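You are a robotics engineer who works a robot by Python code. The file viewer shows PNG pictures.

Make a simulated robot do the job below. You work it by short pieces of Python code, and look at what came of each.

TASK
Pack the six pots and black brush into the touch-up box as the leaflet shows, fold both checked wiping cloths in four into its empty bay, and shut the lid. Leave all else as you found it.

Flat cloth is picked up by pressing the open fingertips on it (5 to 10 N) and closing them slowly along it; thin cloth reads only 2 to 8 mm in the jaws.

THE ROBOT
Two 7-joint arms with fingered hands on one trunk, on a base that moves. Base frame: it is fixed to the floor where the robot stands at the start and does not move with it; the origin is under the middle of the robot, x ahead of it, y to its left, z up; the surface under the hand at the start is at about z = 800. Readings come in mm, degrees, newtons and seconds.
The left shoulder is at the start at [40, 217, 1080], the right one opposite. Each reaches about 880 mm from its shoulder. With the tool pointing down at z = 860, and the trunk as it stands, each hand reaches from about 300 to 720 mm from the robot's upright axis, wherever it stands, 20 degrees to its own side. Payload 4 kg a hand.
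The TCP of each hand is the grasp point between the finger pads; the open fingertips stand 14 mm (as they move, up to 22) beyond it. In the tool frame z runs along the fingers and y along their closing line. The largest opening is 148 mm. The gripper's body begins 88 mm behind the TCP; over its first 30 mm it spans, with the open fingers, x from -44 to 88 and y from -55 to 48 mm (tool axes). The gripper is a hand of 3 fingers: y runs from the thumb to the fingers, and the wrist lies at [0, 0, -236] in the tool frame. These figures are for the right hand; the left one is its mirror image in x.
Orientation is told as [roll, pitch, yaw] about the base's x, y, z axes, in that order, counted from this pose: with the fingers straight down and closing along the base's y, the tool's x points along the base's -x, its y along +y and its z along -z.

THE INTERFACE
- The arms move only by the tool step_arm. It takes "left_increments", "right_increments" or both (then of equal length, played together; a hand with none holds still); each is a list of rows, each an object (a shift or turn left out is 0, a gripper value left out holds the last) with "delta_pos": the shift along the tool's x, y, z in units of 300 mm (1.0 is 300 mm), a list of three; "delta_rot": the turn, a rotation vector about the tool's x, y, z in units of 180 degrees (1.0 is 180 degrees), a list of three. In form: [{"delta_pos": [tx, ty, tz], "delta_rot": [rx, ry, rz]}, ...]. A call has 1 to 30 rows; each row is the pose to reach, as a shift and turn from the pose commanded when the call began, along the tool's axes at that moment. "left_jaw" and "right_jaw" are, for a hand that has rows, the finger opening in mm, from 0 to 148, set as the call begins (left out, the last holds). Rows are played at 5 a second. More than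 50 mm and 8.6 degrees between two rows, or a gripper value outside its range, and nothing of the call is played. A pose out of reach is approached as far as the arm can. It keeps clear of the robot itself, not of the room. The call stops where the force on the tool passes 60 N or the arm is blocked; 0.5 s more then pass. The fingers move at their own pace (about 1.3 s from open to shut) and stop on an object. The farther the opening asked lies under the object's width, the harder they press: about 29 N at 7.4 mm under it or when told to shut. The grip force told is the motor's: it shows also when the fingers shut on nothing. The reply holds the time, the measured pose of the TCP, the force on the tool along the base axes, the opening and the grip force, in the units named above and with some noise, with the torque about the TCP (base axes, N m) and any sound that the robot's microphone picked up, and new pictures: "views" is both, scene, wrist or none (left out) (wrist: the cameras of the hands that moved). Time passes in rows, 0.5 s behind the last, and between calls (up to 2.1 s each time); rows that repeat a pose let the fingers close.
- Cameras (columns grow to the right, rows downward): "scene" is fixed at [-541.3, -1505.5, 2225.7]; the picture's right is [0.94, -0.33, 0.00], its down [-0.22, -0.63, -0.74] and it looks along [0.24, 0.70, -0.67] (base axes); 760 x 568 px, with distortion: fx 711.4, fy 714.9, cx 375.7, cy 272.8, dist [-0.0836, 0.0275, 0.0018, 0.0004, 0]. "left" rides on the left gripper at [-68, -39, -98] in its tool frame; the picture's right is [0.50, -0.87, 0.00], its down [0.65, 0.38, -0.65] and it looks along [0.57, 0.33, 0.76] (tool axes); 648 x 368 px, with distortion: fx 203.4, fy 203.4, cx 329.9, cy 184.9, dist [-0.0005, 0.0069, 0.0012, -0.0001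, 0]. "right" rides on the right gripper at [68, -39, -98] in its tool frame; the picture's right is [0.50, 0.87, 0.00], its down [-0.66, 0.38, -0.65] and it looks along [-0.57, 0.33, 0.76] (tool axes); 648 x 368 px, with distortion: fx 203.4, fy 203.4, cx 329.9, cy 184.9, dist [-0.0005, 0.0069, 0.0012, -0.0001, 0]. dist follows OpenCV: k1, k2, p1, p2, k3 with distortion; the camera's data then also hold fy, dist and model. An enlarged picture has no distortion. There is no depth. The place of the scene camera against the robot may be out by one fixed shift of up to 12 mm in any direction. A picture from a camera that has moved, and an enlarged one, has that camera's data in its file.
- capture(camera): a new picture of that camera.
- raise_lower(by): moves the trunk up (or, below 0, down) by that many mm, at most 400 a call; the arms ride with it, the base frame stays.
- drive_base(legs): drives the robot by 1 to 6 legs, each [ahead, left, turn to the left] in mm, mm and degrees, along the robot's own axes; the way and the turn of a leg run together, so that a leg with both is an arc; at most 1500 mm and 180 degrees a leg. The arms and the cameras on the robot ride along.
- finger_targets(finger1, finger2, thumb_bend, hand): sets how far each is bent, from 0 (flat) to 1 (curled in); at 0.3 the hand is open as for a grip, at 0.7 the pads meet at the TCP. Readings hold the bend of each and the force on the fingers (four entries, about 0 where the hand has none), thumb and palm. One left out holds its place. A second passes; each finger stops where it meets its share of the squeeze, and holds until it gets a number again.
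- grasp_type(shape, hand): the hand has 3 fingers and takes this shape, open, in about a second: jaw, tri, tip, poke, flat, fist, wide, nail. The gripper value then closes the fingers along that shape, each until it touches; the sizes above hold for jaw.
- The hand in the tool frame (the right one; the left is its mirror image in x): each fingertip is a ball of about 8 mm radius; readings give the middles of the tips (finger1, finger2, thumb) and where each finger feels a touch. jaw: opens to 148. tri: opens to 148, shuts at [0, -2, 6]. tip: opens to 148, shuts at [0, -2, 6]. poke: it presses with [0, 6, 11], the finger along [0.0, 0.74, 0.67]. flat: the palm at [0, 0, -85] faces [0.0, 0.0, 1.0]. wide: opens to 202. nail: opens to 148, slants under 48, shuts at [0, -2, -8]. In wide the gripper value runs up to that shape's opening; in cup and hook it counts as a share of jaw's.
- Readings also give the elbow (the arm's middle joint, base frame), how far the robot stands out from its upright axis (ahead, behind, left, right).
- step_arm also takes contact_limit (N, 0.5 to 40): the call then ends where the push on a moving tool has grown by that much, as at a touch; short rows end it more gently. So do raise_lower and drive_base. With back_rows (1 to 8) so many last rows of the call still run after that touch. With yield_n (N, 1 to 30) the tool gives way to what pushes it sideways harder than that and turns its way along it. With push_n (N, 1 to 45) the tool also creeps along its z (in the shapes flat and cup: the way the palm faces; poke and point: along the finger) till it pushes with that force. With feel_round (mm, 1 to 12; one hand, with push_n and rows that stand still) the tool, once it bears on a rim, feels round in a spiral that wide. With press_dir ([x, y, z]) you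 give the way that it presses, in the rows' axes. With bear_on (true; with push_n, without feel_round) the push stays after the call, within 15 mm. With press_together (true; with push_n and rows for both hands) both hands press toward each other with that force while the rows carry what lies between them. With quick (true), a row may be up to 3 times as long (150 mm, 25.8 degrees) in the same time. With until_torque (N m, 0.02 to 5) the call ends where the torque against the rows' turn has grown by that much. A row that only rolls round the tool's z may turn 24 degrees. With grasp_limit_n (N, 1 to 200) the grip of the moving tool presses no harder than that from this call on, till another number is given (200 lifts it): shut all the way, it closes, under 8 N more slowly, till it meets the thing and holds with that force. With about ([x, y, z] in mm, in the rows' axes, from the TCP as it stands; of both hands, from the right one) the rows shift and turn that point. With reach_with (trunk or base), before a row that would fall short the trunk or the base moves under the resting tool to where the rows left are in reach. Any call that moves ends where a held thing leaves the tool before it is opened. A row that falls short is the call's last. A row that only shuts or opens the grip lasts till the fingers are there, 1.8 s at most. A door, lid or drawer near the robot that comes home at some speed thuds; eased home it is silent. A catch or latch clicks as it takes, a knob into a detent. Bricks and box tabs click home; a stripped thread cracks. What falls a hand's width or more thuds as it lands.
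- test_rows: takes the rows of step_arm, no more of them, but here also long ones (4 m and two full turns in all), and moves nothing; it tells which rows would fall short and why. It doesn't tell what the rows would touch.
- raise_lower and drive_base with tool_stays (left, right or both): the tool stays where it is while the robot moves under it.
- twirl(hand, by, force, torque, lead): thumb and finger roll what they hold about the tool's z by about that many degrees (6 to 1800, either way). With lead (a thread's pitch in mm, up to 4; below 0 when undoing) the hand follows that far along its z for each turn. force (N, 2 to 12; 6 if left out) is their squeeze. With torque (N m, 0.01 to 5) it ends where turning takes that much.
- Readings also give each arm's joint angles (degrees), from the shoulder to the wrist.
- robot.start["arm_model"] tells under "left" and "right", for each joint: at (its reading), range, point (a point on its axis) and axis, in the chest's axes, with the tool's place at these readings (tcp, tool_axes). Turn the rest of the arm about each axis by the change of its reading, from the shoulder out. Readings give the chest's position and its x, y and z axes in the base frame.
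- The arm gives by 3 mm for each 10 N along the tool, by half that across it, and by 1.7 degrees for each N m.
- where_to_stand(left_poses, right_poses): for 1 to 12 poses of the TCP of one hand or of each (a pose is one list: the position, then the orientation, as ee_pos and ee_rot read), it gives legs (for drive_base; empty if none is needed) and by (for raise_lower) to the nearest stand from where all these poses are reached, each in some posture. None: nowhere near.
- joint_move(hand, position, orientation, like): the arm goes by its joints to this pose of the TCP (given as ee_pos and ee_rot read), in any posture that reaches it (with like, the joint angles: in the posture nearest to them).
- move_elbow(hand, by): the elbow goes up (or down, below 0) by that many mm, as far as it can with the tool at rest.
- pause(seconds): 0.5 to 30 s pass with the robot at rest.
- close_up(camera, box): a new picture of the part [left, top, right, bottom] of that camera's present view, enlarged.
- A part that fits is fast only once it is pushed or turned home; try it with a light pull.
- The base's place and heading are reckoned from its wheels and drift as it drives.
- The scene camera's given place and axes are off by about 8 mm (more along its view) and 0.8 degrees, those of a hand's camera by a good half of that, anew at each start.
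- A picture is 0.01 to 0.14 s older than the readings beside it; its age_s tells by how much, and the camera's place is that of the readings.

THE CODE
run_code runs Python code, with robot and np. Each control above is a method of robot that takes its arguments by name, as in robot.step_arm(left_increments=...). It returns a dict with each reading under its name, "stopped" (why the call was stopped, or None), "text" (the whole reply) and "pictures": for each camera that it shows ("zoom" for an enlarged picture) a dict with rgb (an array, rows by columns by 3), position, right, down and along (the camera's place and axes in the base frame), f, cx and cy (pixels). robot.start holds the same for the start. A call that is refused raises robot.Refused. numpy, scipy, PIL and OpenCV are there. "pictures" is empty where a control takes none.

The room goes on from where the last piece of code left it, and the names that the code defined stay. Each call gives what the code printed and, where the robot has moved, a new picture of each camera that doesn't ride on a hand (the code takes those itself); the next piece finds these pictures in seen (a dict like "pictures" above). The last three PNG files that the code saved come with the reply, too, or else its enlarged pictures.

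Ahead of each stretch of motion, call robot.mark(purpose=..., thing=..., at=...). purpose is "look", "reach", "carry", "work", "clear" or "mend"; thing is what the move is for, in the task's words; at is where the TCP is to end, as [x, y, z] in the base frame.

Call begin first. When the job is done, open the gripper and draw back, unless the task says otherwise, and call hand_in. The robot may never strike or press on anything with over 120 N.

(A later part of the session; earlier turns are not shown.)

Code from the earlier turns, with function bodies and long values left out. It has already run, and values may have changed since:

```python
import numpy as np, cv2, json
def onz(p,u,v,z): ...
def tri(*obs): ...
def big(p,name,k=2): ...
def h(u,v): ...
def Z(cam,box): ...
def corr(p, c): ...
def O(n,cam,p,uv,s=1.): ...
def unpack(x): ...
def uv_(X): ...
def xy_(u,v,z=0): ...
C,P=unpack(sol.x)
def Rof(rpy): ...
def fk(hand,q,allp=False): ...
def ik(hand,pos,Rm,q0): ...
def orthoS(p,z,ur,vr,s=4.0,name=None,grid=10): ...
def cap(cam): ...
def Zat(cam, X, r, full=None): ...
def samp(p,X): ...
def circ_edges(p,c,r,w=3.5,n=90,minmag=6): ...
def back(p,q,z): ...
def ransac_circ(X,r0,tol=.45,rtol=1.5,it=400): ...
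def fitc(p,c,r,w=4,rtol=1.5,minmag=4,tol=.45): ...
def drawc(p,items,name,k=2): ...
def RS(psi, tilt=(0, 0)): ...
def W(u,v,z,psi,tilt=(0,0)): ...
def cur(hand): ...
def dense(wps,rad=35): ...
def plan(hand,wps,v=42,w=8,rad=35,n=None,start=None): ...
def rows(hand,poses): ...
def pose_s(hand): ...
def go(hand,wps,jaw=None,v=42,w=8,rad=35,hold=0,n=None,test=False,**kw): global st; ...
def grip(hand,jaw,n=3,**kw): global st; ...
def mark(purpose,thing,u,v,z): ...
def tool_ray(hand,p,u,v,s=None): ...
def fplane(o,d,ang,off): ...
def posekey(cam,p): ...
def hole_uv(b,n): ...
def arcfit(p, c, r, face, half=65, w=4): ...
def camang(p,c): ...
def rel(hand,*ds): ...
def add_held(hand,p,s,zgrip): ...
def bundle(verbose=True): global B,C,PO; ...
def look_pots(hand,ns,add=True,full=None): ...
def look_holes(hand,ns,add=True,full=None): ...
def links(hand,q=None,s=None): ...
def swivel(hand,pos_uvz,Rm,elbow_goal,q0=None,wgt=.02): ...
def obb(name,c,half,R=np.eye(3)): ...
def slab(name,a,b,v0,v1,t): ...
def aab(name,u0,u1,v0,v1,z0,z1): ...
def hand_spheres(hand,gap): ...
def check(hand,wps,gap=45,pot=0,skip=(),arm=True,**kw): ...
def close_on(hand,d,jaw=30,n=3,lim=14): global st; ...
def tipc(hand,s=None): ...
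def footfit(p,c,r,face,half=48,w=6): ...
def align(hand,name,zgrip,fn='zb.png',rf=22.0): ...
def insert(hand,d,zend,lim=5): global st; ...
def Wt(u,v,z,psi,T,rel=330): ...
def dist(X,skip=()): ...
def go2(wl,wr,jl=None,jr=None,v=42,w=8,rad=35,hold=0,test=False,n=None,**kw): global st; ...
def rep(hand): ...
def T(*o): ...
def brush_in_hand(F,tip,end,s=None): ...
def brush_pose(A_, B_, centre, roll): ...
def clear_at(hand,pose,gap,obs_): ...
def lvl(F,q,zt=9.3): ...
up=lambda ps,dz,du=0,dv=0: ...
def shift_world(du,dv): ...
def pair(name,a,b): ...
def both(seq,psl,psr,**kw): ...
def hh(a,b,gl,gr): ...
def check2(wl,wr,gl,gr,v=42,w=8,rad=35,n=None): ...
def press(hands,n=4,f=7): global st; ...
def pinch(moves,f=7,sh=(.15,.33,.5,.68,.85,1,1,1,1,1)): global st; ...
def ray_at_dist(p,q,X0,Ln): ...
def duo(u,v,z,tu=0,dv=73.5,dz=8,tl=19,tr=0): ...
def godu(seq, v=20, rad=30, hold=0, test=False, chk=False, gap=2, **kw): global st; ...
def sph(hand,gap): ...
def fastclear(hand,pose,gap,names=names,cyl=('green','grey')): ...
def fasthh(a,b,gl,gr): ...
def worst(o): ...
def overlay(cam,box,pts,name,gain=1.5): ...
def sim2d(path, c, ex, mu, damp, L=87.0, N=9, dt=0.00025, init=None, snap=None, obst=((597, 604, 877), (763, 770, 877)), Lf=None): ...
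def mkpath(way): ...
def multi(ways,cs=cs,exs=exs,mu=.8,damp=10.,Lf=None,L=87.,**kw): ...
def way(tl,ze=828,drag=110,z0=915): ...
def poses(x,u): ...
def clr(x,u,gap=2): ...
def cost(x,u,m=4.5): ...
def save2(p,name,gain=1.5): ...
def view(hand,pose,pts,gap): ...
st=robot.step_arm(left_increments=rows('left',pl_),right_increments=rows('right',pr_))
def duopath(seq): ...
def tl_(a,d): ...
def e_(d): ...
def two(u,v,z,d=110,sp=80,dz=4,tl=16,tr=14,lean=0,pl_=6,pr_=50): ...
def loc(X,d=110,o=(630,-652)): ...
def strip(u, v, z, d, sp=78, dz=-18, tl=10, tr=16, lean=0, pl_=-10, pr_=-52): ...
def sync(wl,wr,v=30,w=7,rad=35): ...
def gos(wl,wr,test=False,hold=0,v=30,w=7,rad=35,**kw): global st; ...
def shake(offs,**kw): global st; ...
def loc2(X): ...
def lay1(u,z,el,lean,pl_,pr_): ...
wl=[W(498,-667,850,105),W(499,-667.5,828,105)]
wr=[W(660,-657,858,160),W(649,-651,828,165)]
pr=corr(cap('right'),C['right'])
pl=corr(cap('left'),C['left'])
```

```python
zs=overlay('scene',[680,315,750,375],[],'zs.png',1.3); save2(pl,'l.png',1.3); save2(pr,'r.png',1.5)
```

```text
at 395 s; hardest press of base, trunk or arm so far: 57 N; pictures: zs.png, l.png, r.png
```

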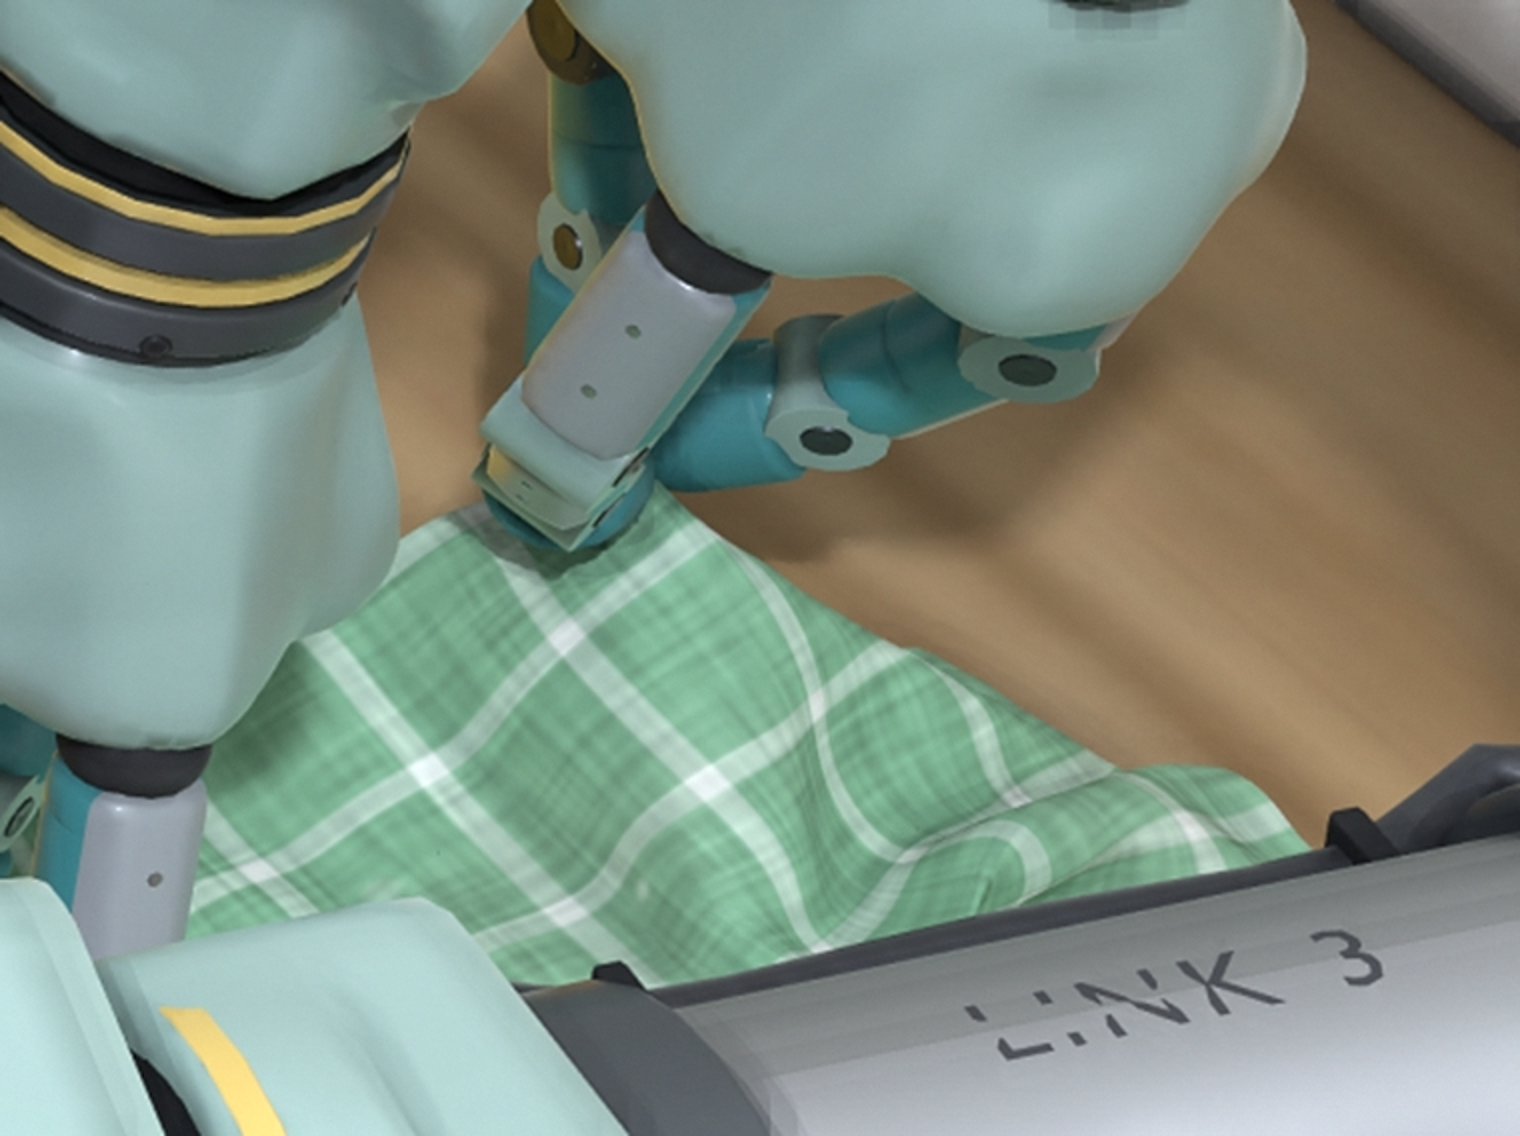

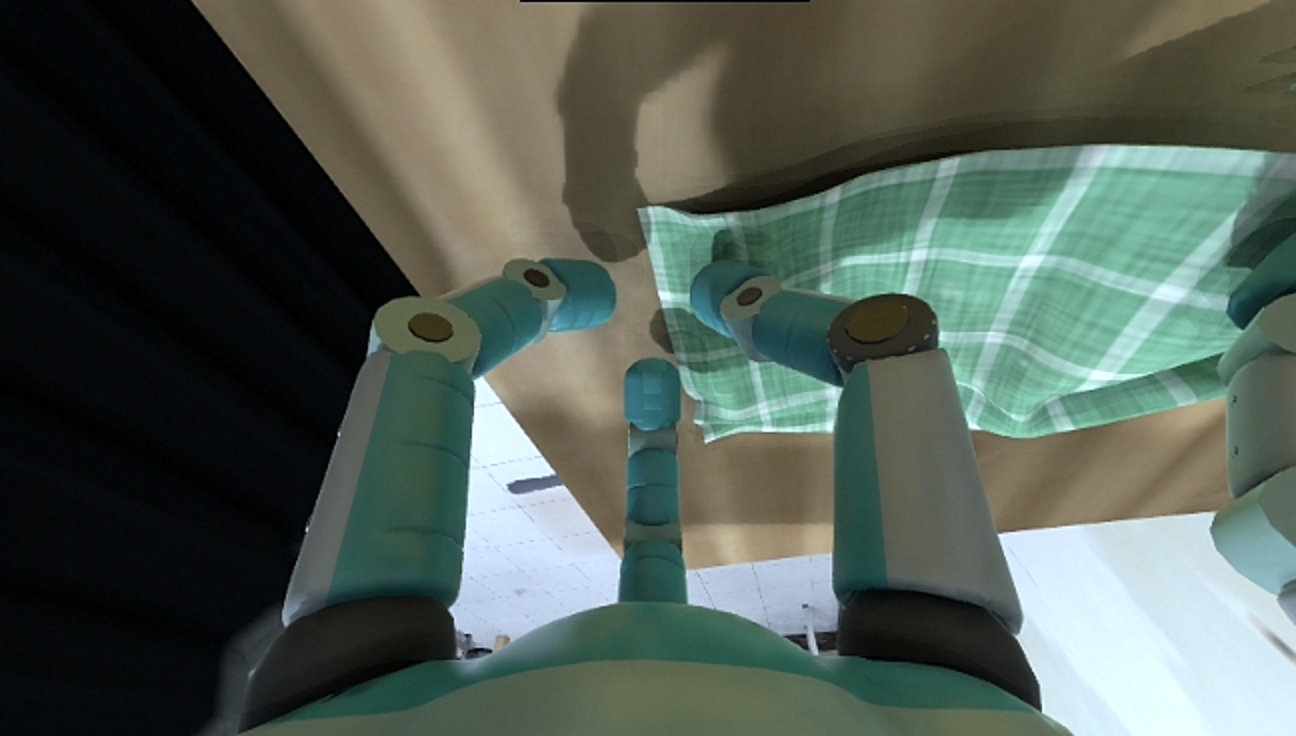

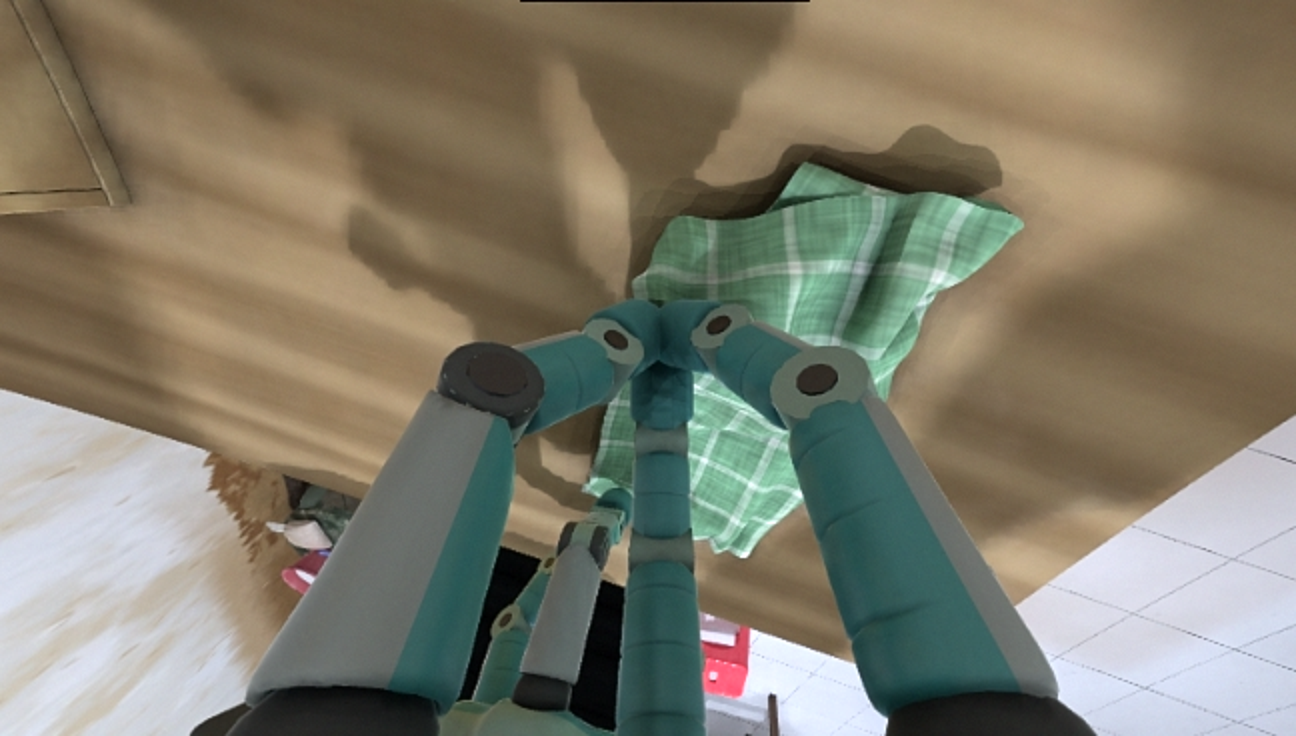

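```python
wl=[W(505,-650,875,120,(-4,4)),W(545,-610,885,150,(-14,14)),W(590,-598,875,165,(-20,22))]; wr=[W(640,-672,905,165,(-2,-22))]
n=11; print([round(fasthh(x,y,29,1)) for x,y in zip(plan('left',wl,n=n),plan('right',wr,n=n))]); go2(wl,wr,n=n,test=True)
print(view('left',wl[-1],[(670,-665,860),(660,-665,880),(680,-670,850)],29), worst(fastclear('left',wl[-1],29,['shelf','rightw','front'],())))
go2(wl,wr,n=n)
pr=corr(cap('right'),C['right']); pl=corr(cap('left'),C['left'])
zr=overlay('right',[230,40,450,200],[],'zr.png',1.8); zl=overlay('left',[270,130,430,250],[],'zl.png',1.7); save2(pl,'l.png',1.3)
```

```text
[11, 21, 35, 48, 48, 40, 37, 38, 36, 34, 32]
11 every row is in reach
left fingertips at the last pose, as now bent (base frame): [[644.0, -529.0, 865.0], [678.0, -531.0, 881.0], [667.0, -499.0, 864.0]]
right fingertips at the last pose, as now bent (base frame): [[727.0, -583.0, 897.0], [711.0, -585.0, 897.0], [723.0, -575.0, 900.0]]
[(677, 398, 'hid'), (664, 430, 'hid'), (683, 386, 'hid')] ('shelf', 55.5)
left t 400.2 uvz,psi,tilt [ 587.9 -598.6  874.7] 164.8 [-19.5  21. ] F [-0.1  1.  -0.6] gap 29.2 grip 0.0 ff [0.0, 0.1, 0.1, 0.0, 0.0, 0.1] q [  86.   32.  -86.  124. -138.   85.  145.] elbow [ 491. -223. 1062.] stopped None
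right t 400.2 uvz,psi,tilt [ 641.1 -671.2  904. ] 165.1 [ -2.3 -21.3] F [ 0.3 -0.2  0.7] gap 0.0 grip 7.1 ff [0.0, 0.0, 0.0, 0.0, 0.0, 0.0] q [ 99.  31. -96.  96. -98.  80. -34.] elbow [ 488. -988. 1129.] stopped None
at 401 s; hardest press of base, trunk or arm so far: 57 N; pictures: scene, zr.png, zl.png, l.png
```

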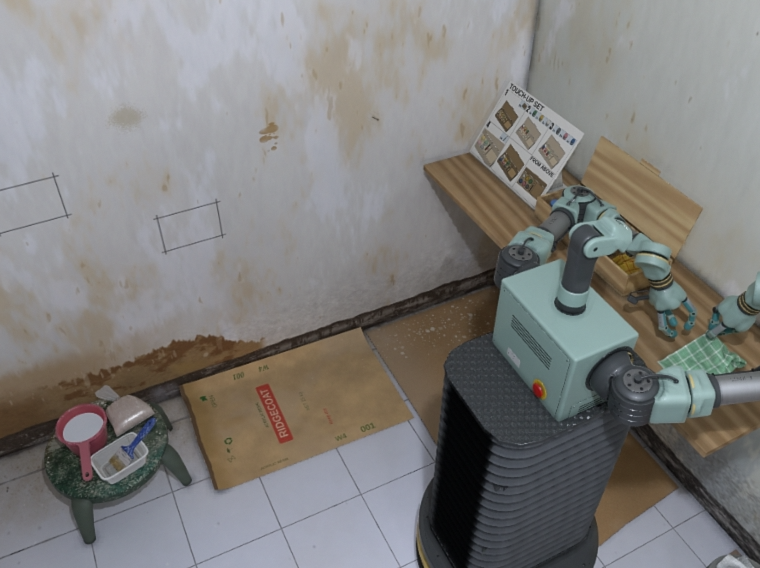

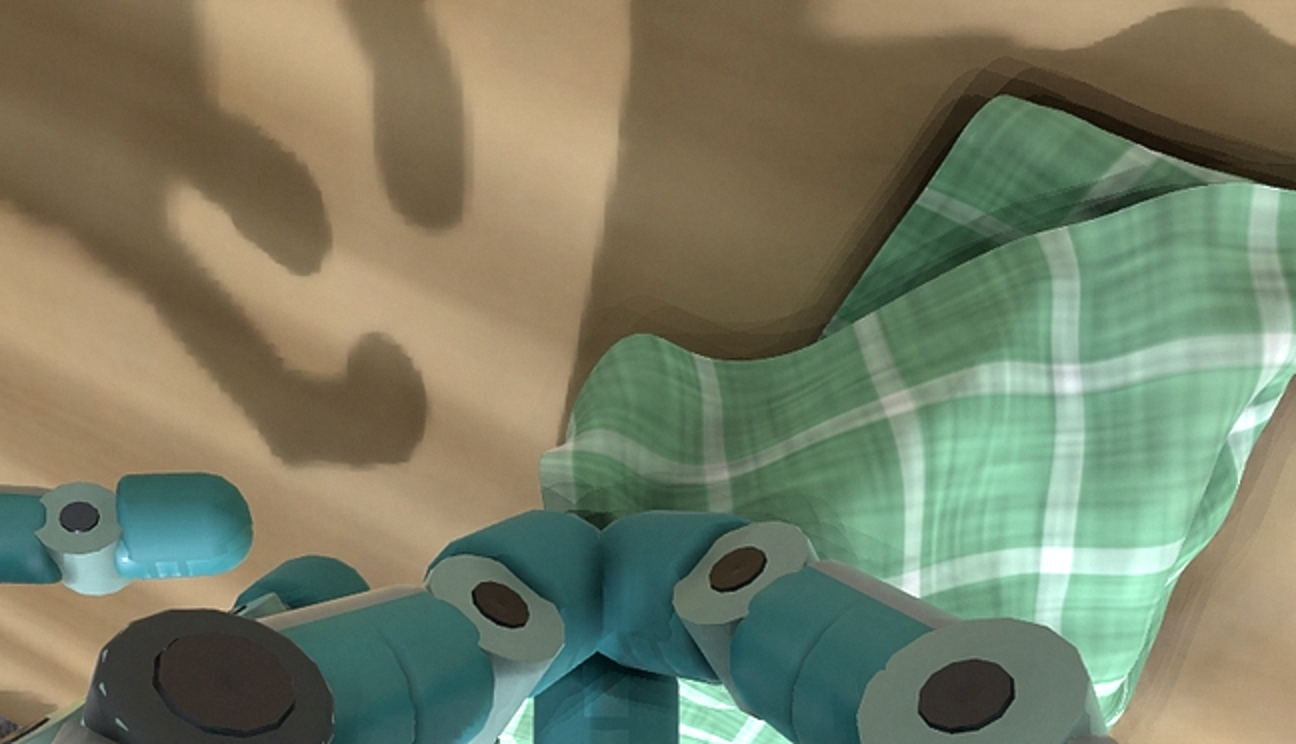

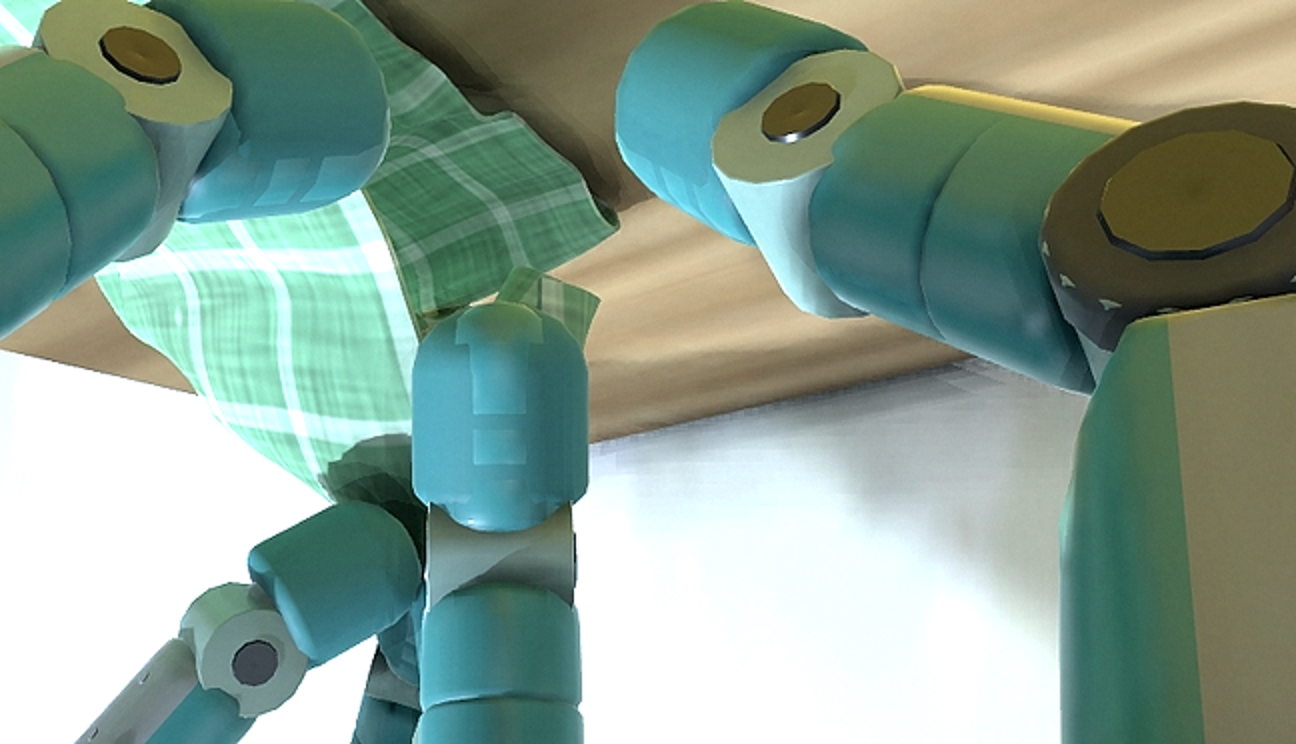

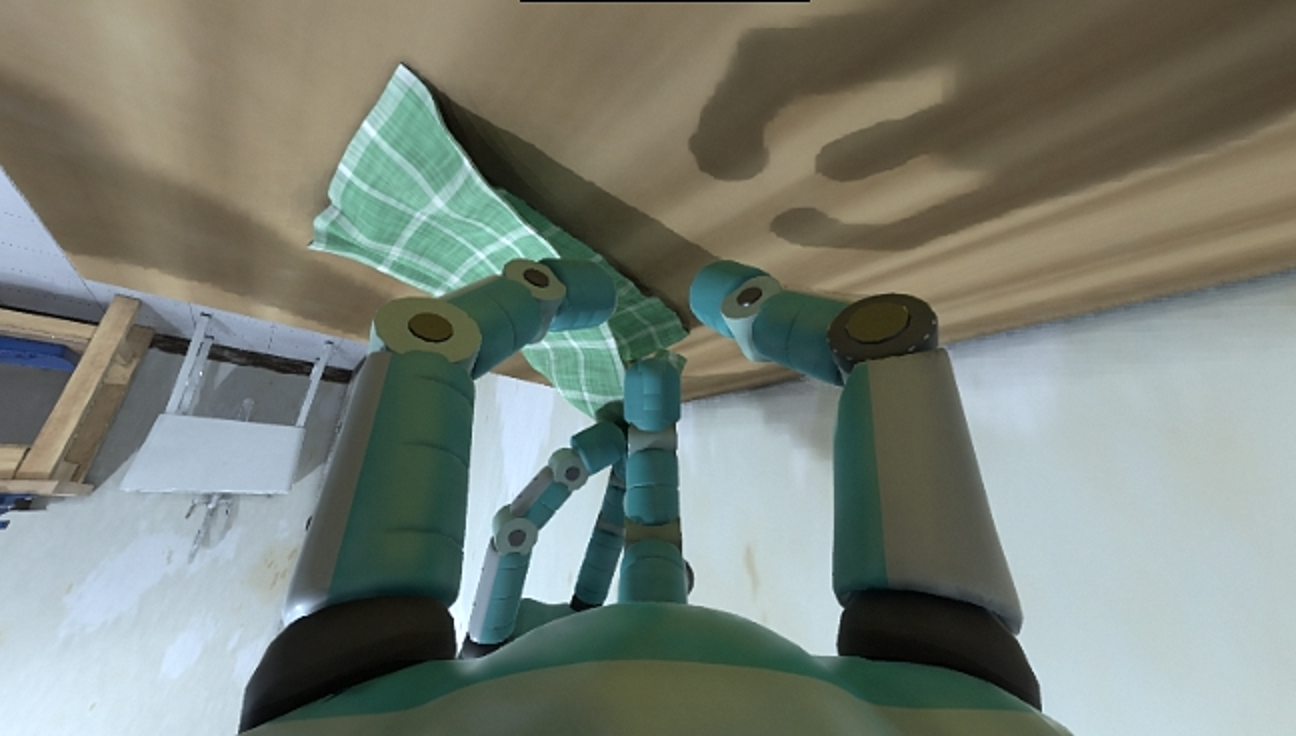

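```python
pts=[(660,-660,845),(655,-660,860),(670,-655,860),(650,-665,880)]
for pose in [W(600,-605,900,165,(-20,22)),W(605,-610,895,175,(-24,30)),W(600,-600,905,165,(-24,28)),W(610,-600,890,150,(-20,35))]:
    print(view('left',pose,pts,29),round(fasthh(pose,cur('right'),29,1)))
print('flap bottom ray',[uv_(onz(zl,*h(530,268),z)).round() for z in (830,840,850,860)],[uv_(onz(zl,*h(600,298),z)).round() for z in (830,840,850,860)])
print(T((zl,(600,298)),(zr,(640,335))),T((zl,(530,268)),(zr,(640,335))),T((zl,(600,298)),(zr,(543,460))))
```

```text
[(669, 316, 'ok'), (662, 338, 'ok'), (688, 344, 'ok'), (647, 374, 'hid')] 17
[(667, 295, 'ok'), (656, 319, 'ok'), (681, 329, 'ok'), (634, 355, 'ok')] 17
[(667, 288, 'ok'), (659, 311, 'ok'), (685, 316, 'ok'), (644, 347, 'ok')] 24
[(686, 298, 'ok'), (678, 324, 'ok'), (708, 326, 'hid'), (664, 364, 'ok')] 21
flap bottom ray [array([ 668., -678.,  830.]), array([ 651., -660.,  840.]), array([ 634., -643.,  850.]), array([ 617., -625.,  860.])] [array([ 690., -679.,  830.]), array([ 671., -661.,  840.]), array([ 651., -644.,  850.]), array([ 632., -626.,  860.])]
(array([ 660.1, -648.2,  846.3]), [2.7, 2.7]) (array([ 654.2, -651.1,  841.4]), [8.6, 8.6]) (array([ 639.9, -636.6,  855.1]), [2.2, 2.2])
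at 401 s; hardest press of base, trunk or arm so far: 57 N; pictures: none, as the robot has not moved
```

```python
go('left',[W(600,-598,898,168,(-24,28))],v=20)
pl=corr(cap('left'),C['left']); zl=overlay('left',[285,120,385,195],[],'zl.png',1.9); save2(pl,'l.png',1.3)
zr=overlay('right',[290,85,380,160],[],'zr.png',1.9)
```

```text
left t 404.1 uvz,psi,tilt [ 599.6 -597.6  898.9] 168.2 [-21.9  26. ] F [ 0.1 -0.   0.3] gap 29.2 grip 0.1 ff [0.1, 0.1, 0.0, 0.0, 0.0, 0.0] q [  84.   36.  -81.  125. -138.   81.  148.] elbow [ 483. -206. 1049.] stopped None
at 406 s; hardest press of base, trunk or arm so far: 57 N; pictures: scene, zl.png, l.png, zr.png
```

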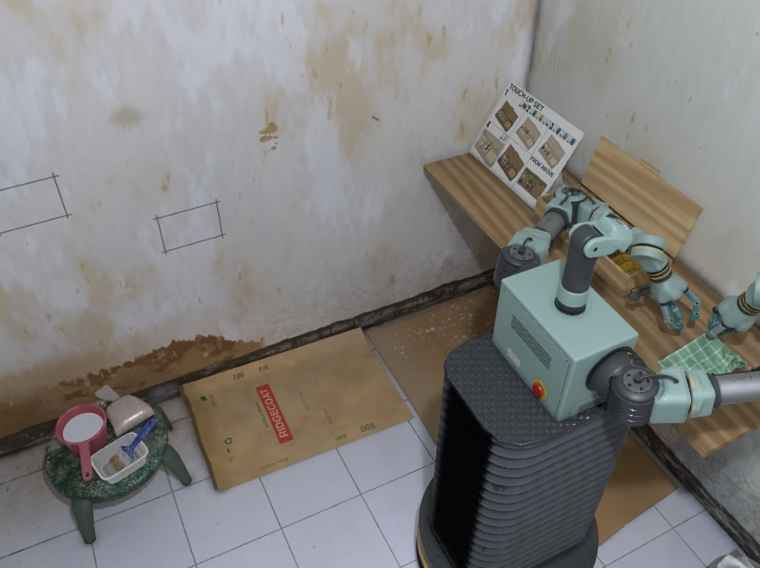

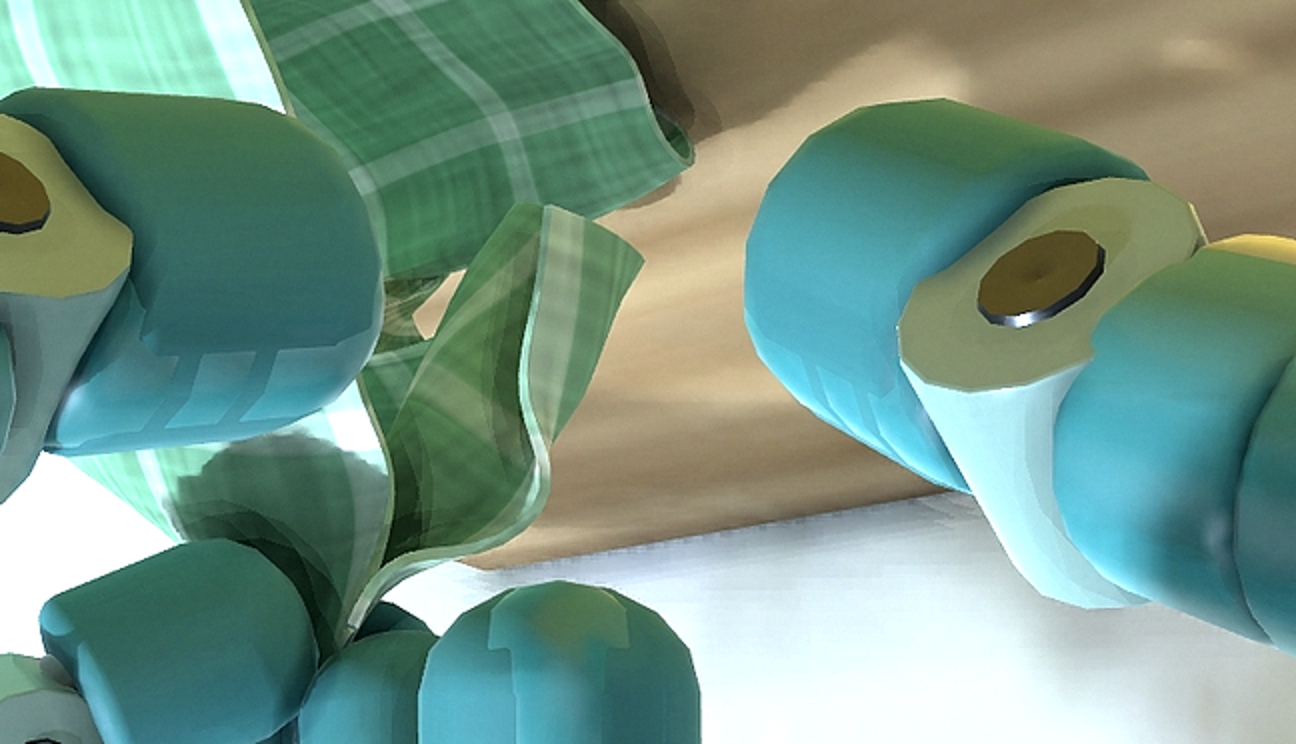

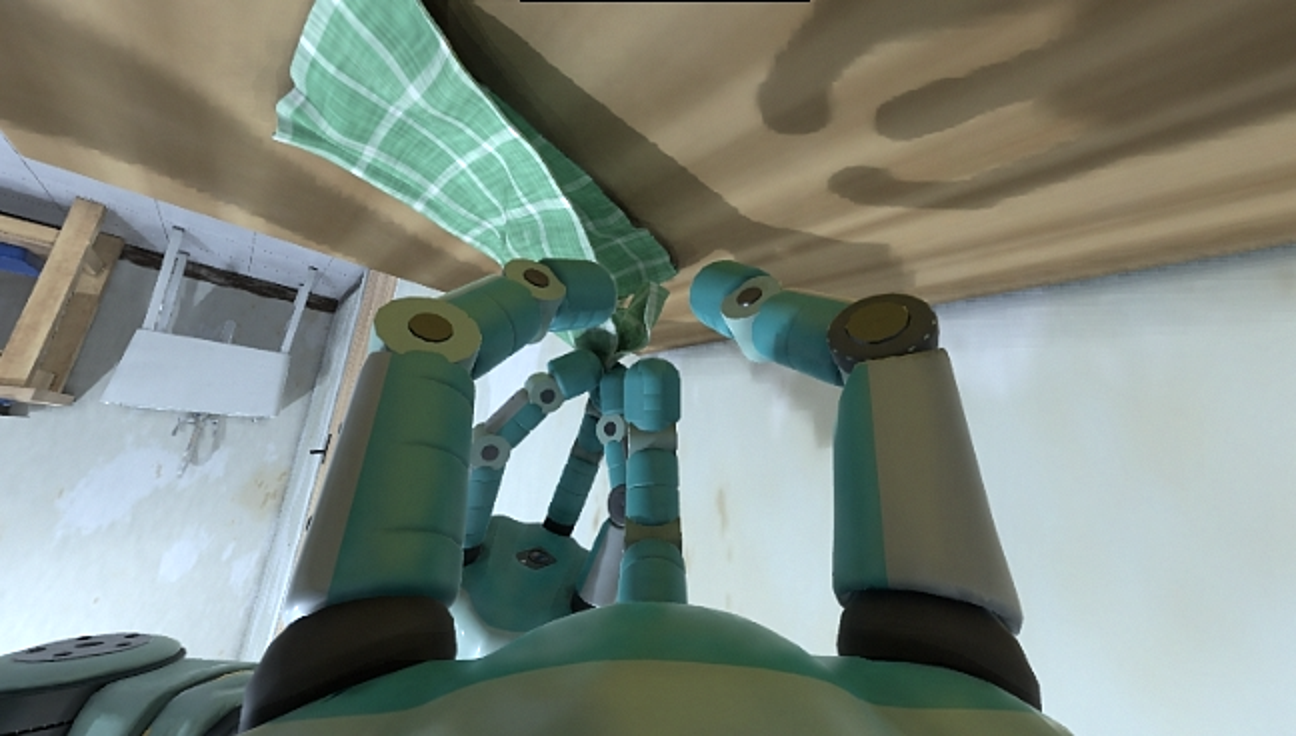

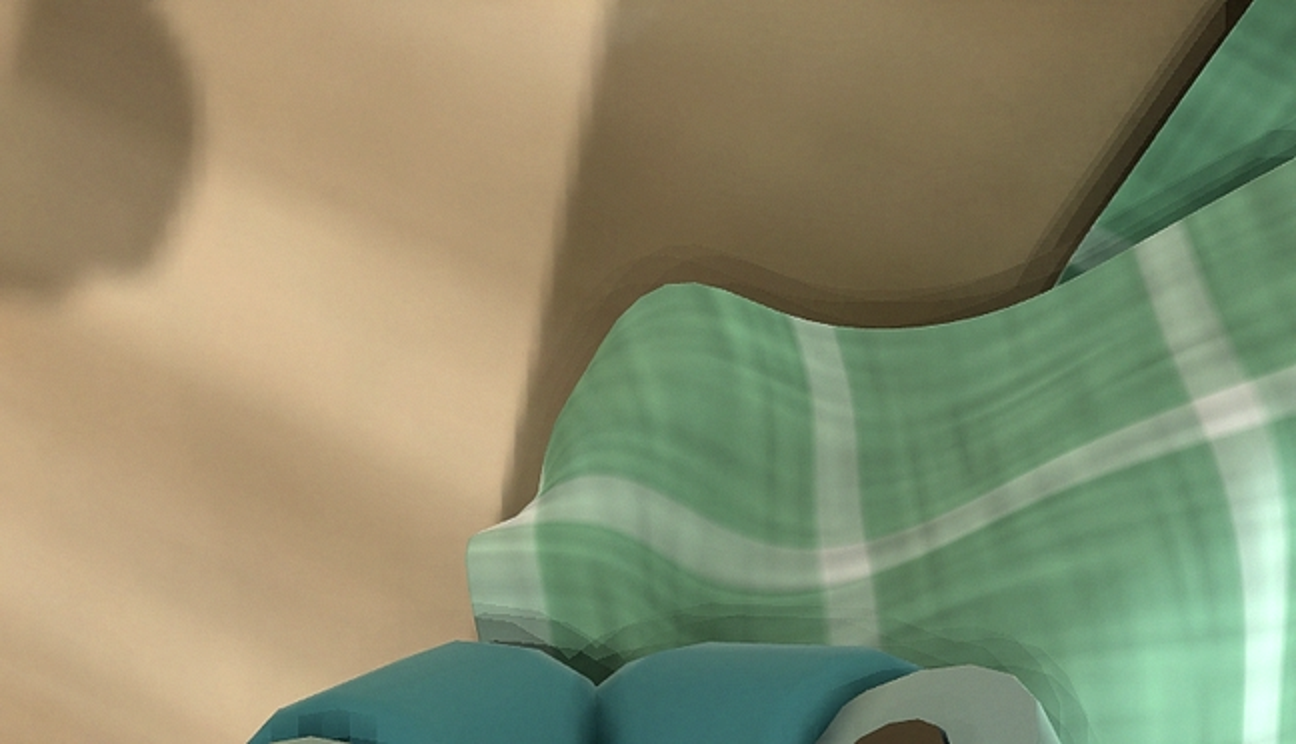

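```python
F1,e=T((zl,(642,260)),(zr,(670,285))); print('fold low end',F1,e)
H1,e=T((zl,(545,480)),(zr,(470,540))); print('hem bend',H1,e)
cl=uv_(zl['position']); print('cam',cl)
for z in (835,840,845,850,855,860):
    X=uv_(onz(zl,*h(545,205),z)); print(z,X.round(),'to fold end',round(np.linalg.norm(X-F1)),'to hem bend',round(np.linalg.norm(X-H1)))
print('side low',[uv_(onz(zl,*h(515,205),z)).round() for z in (835,845,855)])
zs=overlay('scene',[680,300,750,360],[],'zs.png',1.3)
```

```text
fold low end [ 659.5 -647.   846.6] [1.5, 1.5]
hem bend [ 646.6 -645.4  874.6] [1.5, 1.5]
cam [ 514.52 -510.88  932.3 ]
835 [ 660. -666.  835.] to fold end 22 to hem bend 47
840 [ 653. -658.  840.] to fold end 14 to hem bend 37
845 [ 645. -650.  845.] to fold end 14 to hem bend 30
850 [ 638. -642.  850.] to fold end 22 to hem bend 26
855 [ 630. -634.  855.] to fold end 33 to hem bend 28
860 [ 623. -626.  860.] to fold end 44 to hem bend 34
side low [array([ 659., -669.,  835.]), array([ 644., -652.,  845.]), array([ 629., -636.,  855.])]
at 408 s; hardest press of base, trunk or arm so far: 57 N; pictures: zs.png
```

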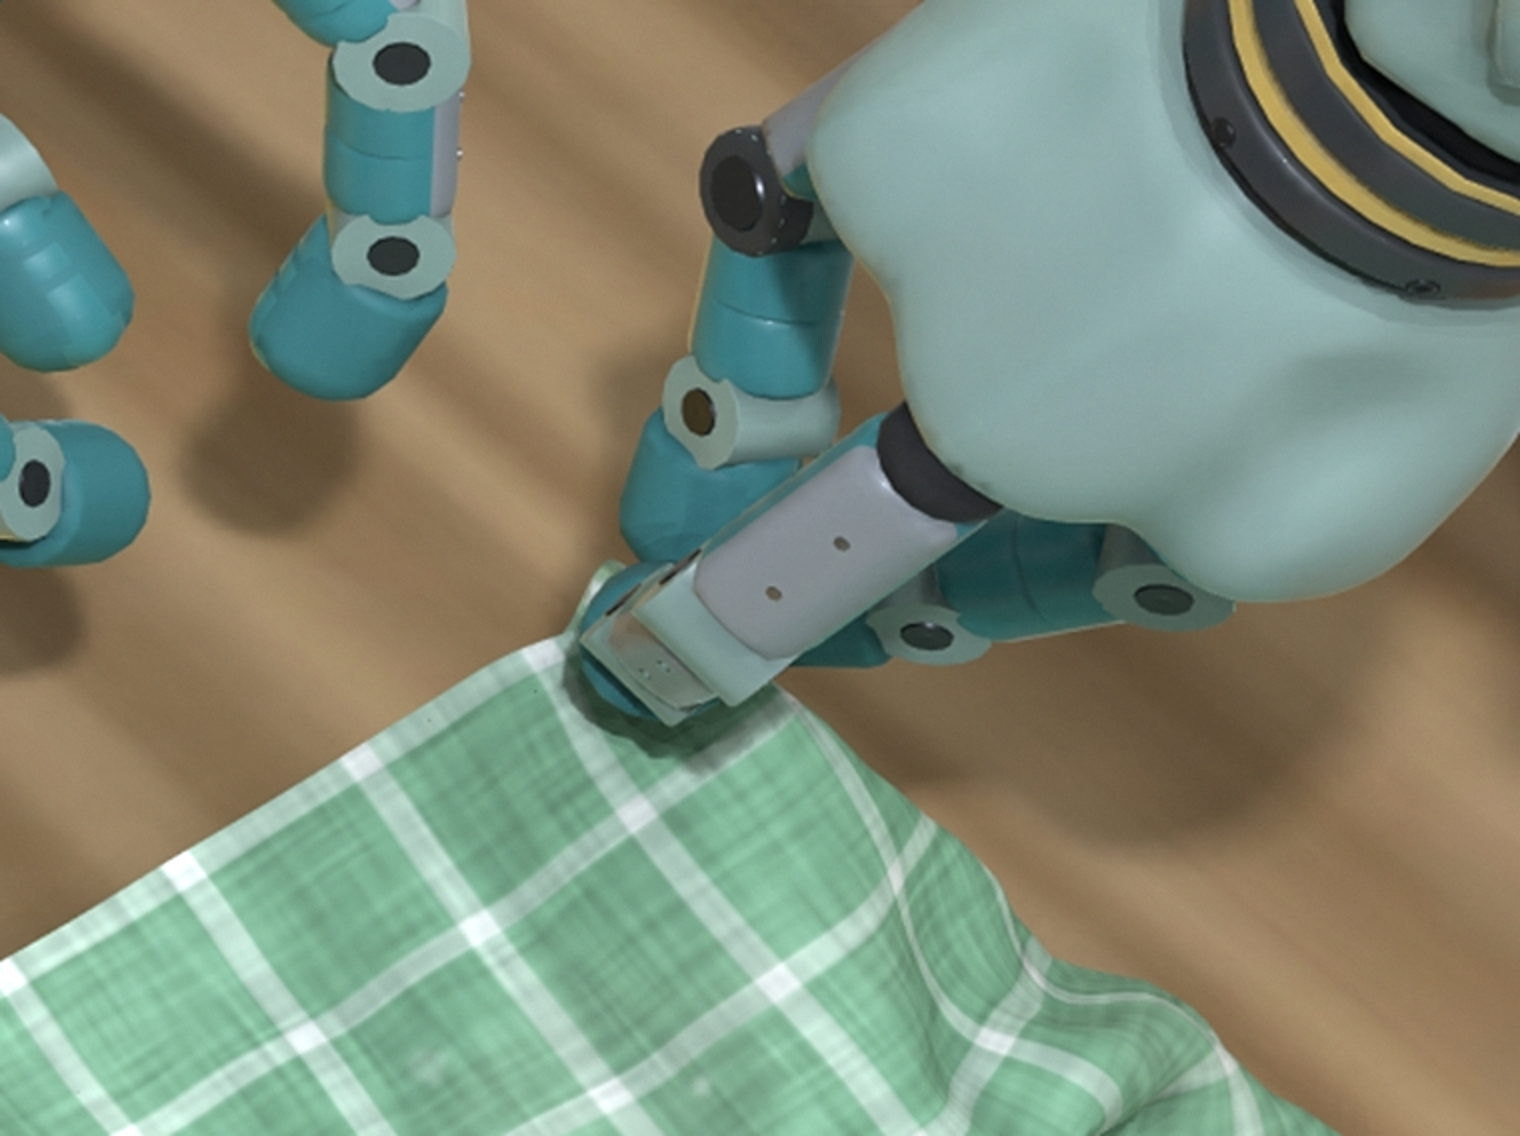

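```python
wr=[W(654,-655,882,165,(-8,-20)),W(662,-645,861,165,(-16,-20)),W(649,-656,839,165,(-16,-20)),W(635,-668,824,165,(-10,-14))]
wl=[W(560,-595,900,145,(-16,18)),W(525,-615,890,120,(-6,6)),W(510,-635,875,108,(-2,2)),W(508,-642,866,105)]
a,b=gos(wl,wr,test=True,v=16,w=7,rad=15)
print([round(fasthh(x,y,29,1)) for x,y in zip(a,b)],worst(fastclear('right',wr[-1],26,['shelf'],())))
gos(wl,wr,v=16,w=7,rad=15)
pr=corr(cap('right'),C['right']); pl=corr(cap('left'),C['left'])
zr=overlay('right',[230,40,450,200],[],'zr.png',1.8); save2(pl,'l.png',1.3); zs=overlay('scene',[660,300,750,380],[],'zs.png',1.3)
```

```text
14 hh [37, 41, 49, 47, 46, 46, 47, 50, 50, 45, 34, 22, 14, 11] sp [86, 90, 97, 105, 112, 119, 126, 132, 138, 143, 144, 142, 138, 136]
every row is in reach
[28, 32, 42, 39, 39, 40, 42, 47, 50, 45, 34, 22, 14, 11] ('shelf', 5.2)
left t 412.9 uvz,psi,tilt [ 510.7 -641.5  864.3] 105.2 [-0.3  0.2] F [-0.8 -0.6 -1.4] gap 29.2 grip 0.1 ff [0.0, 0.0, 0.0, 0.1, 0.0, 0.0] q [ 101.   11.  -99.  111. -111.   94.   86.] elbow [ 524. -360. 1146.] stopped None
right t 412.9 uvz,psi,tilt [ 634.3 -668.8  823.5] 164.8 [-10.1 -13.8] F [-0.4  0.6  0. ] gap 0.0 grip 7.1 ff [0.0, 0.0, 0.1, 0.1, 0.0, 0.0] q [  95.   28. -103.  104. -116.   74.  -18.] elbow [ 499. -971. 1102.] stopped None
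at 414 s; hardest press of base, trunk or arm so far: 57 N; pictures: scene, zr.png, l.png, zs.png
```

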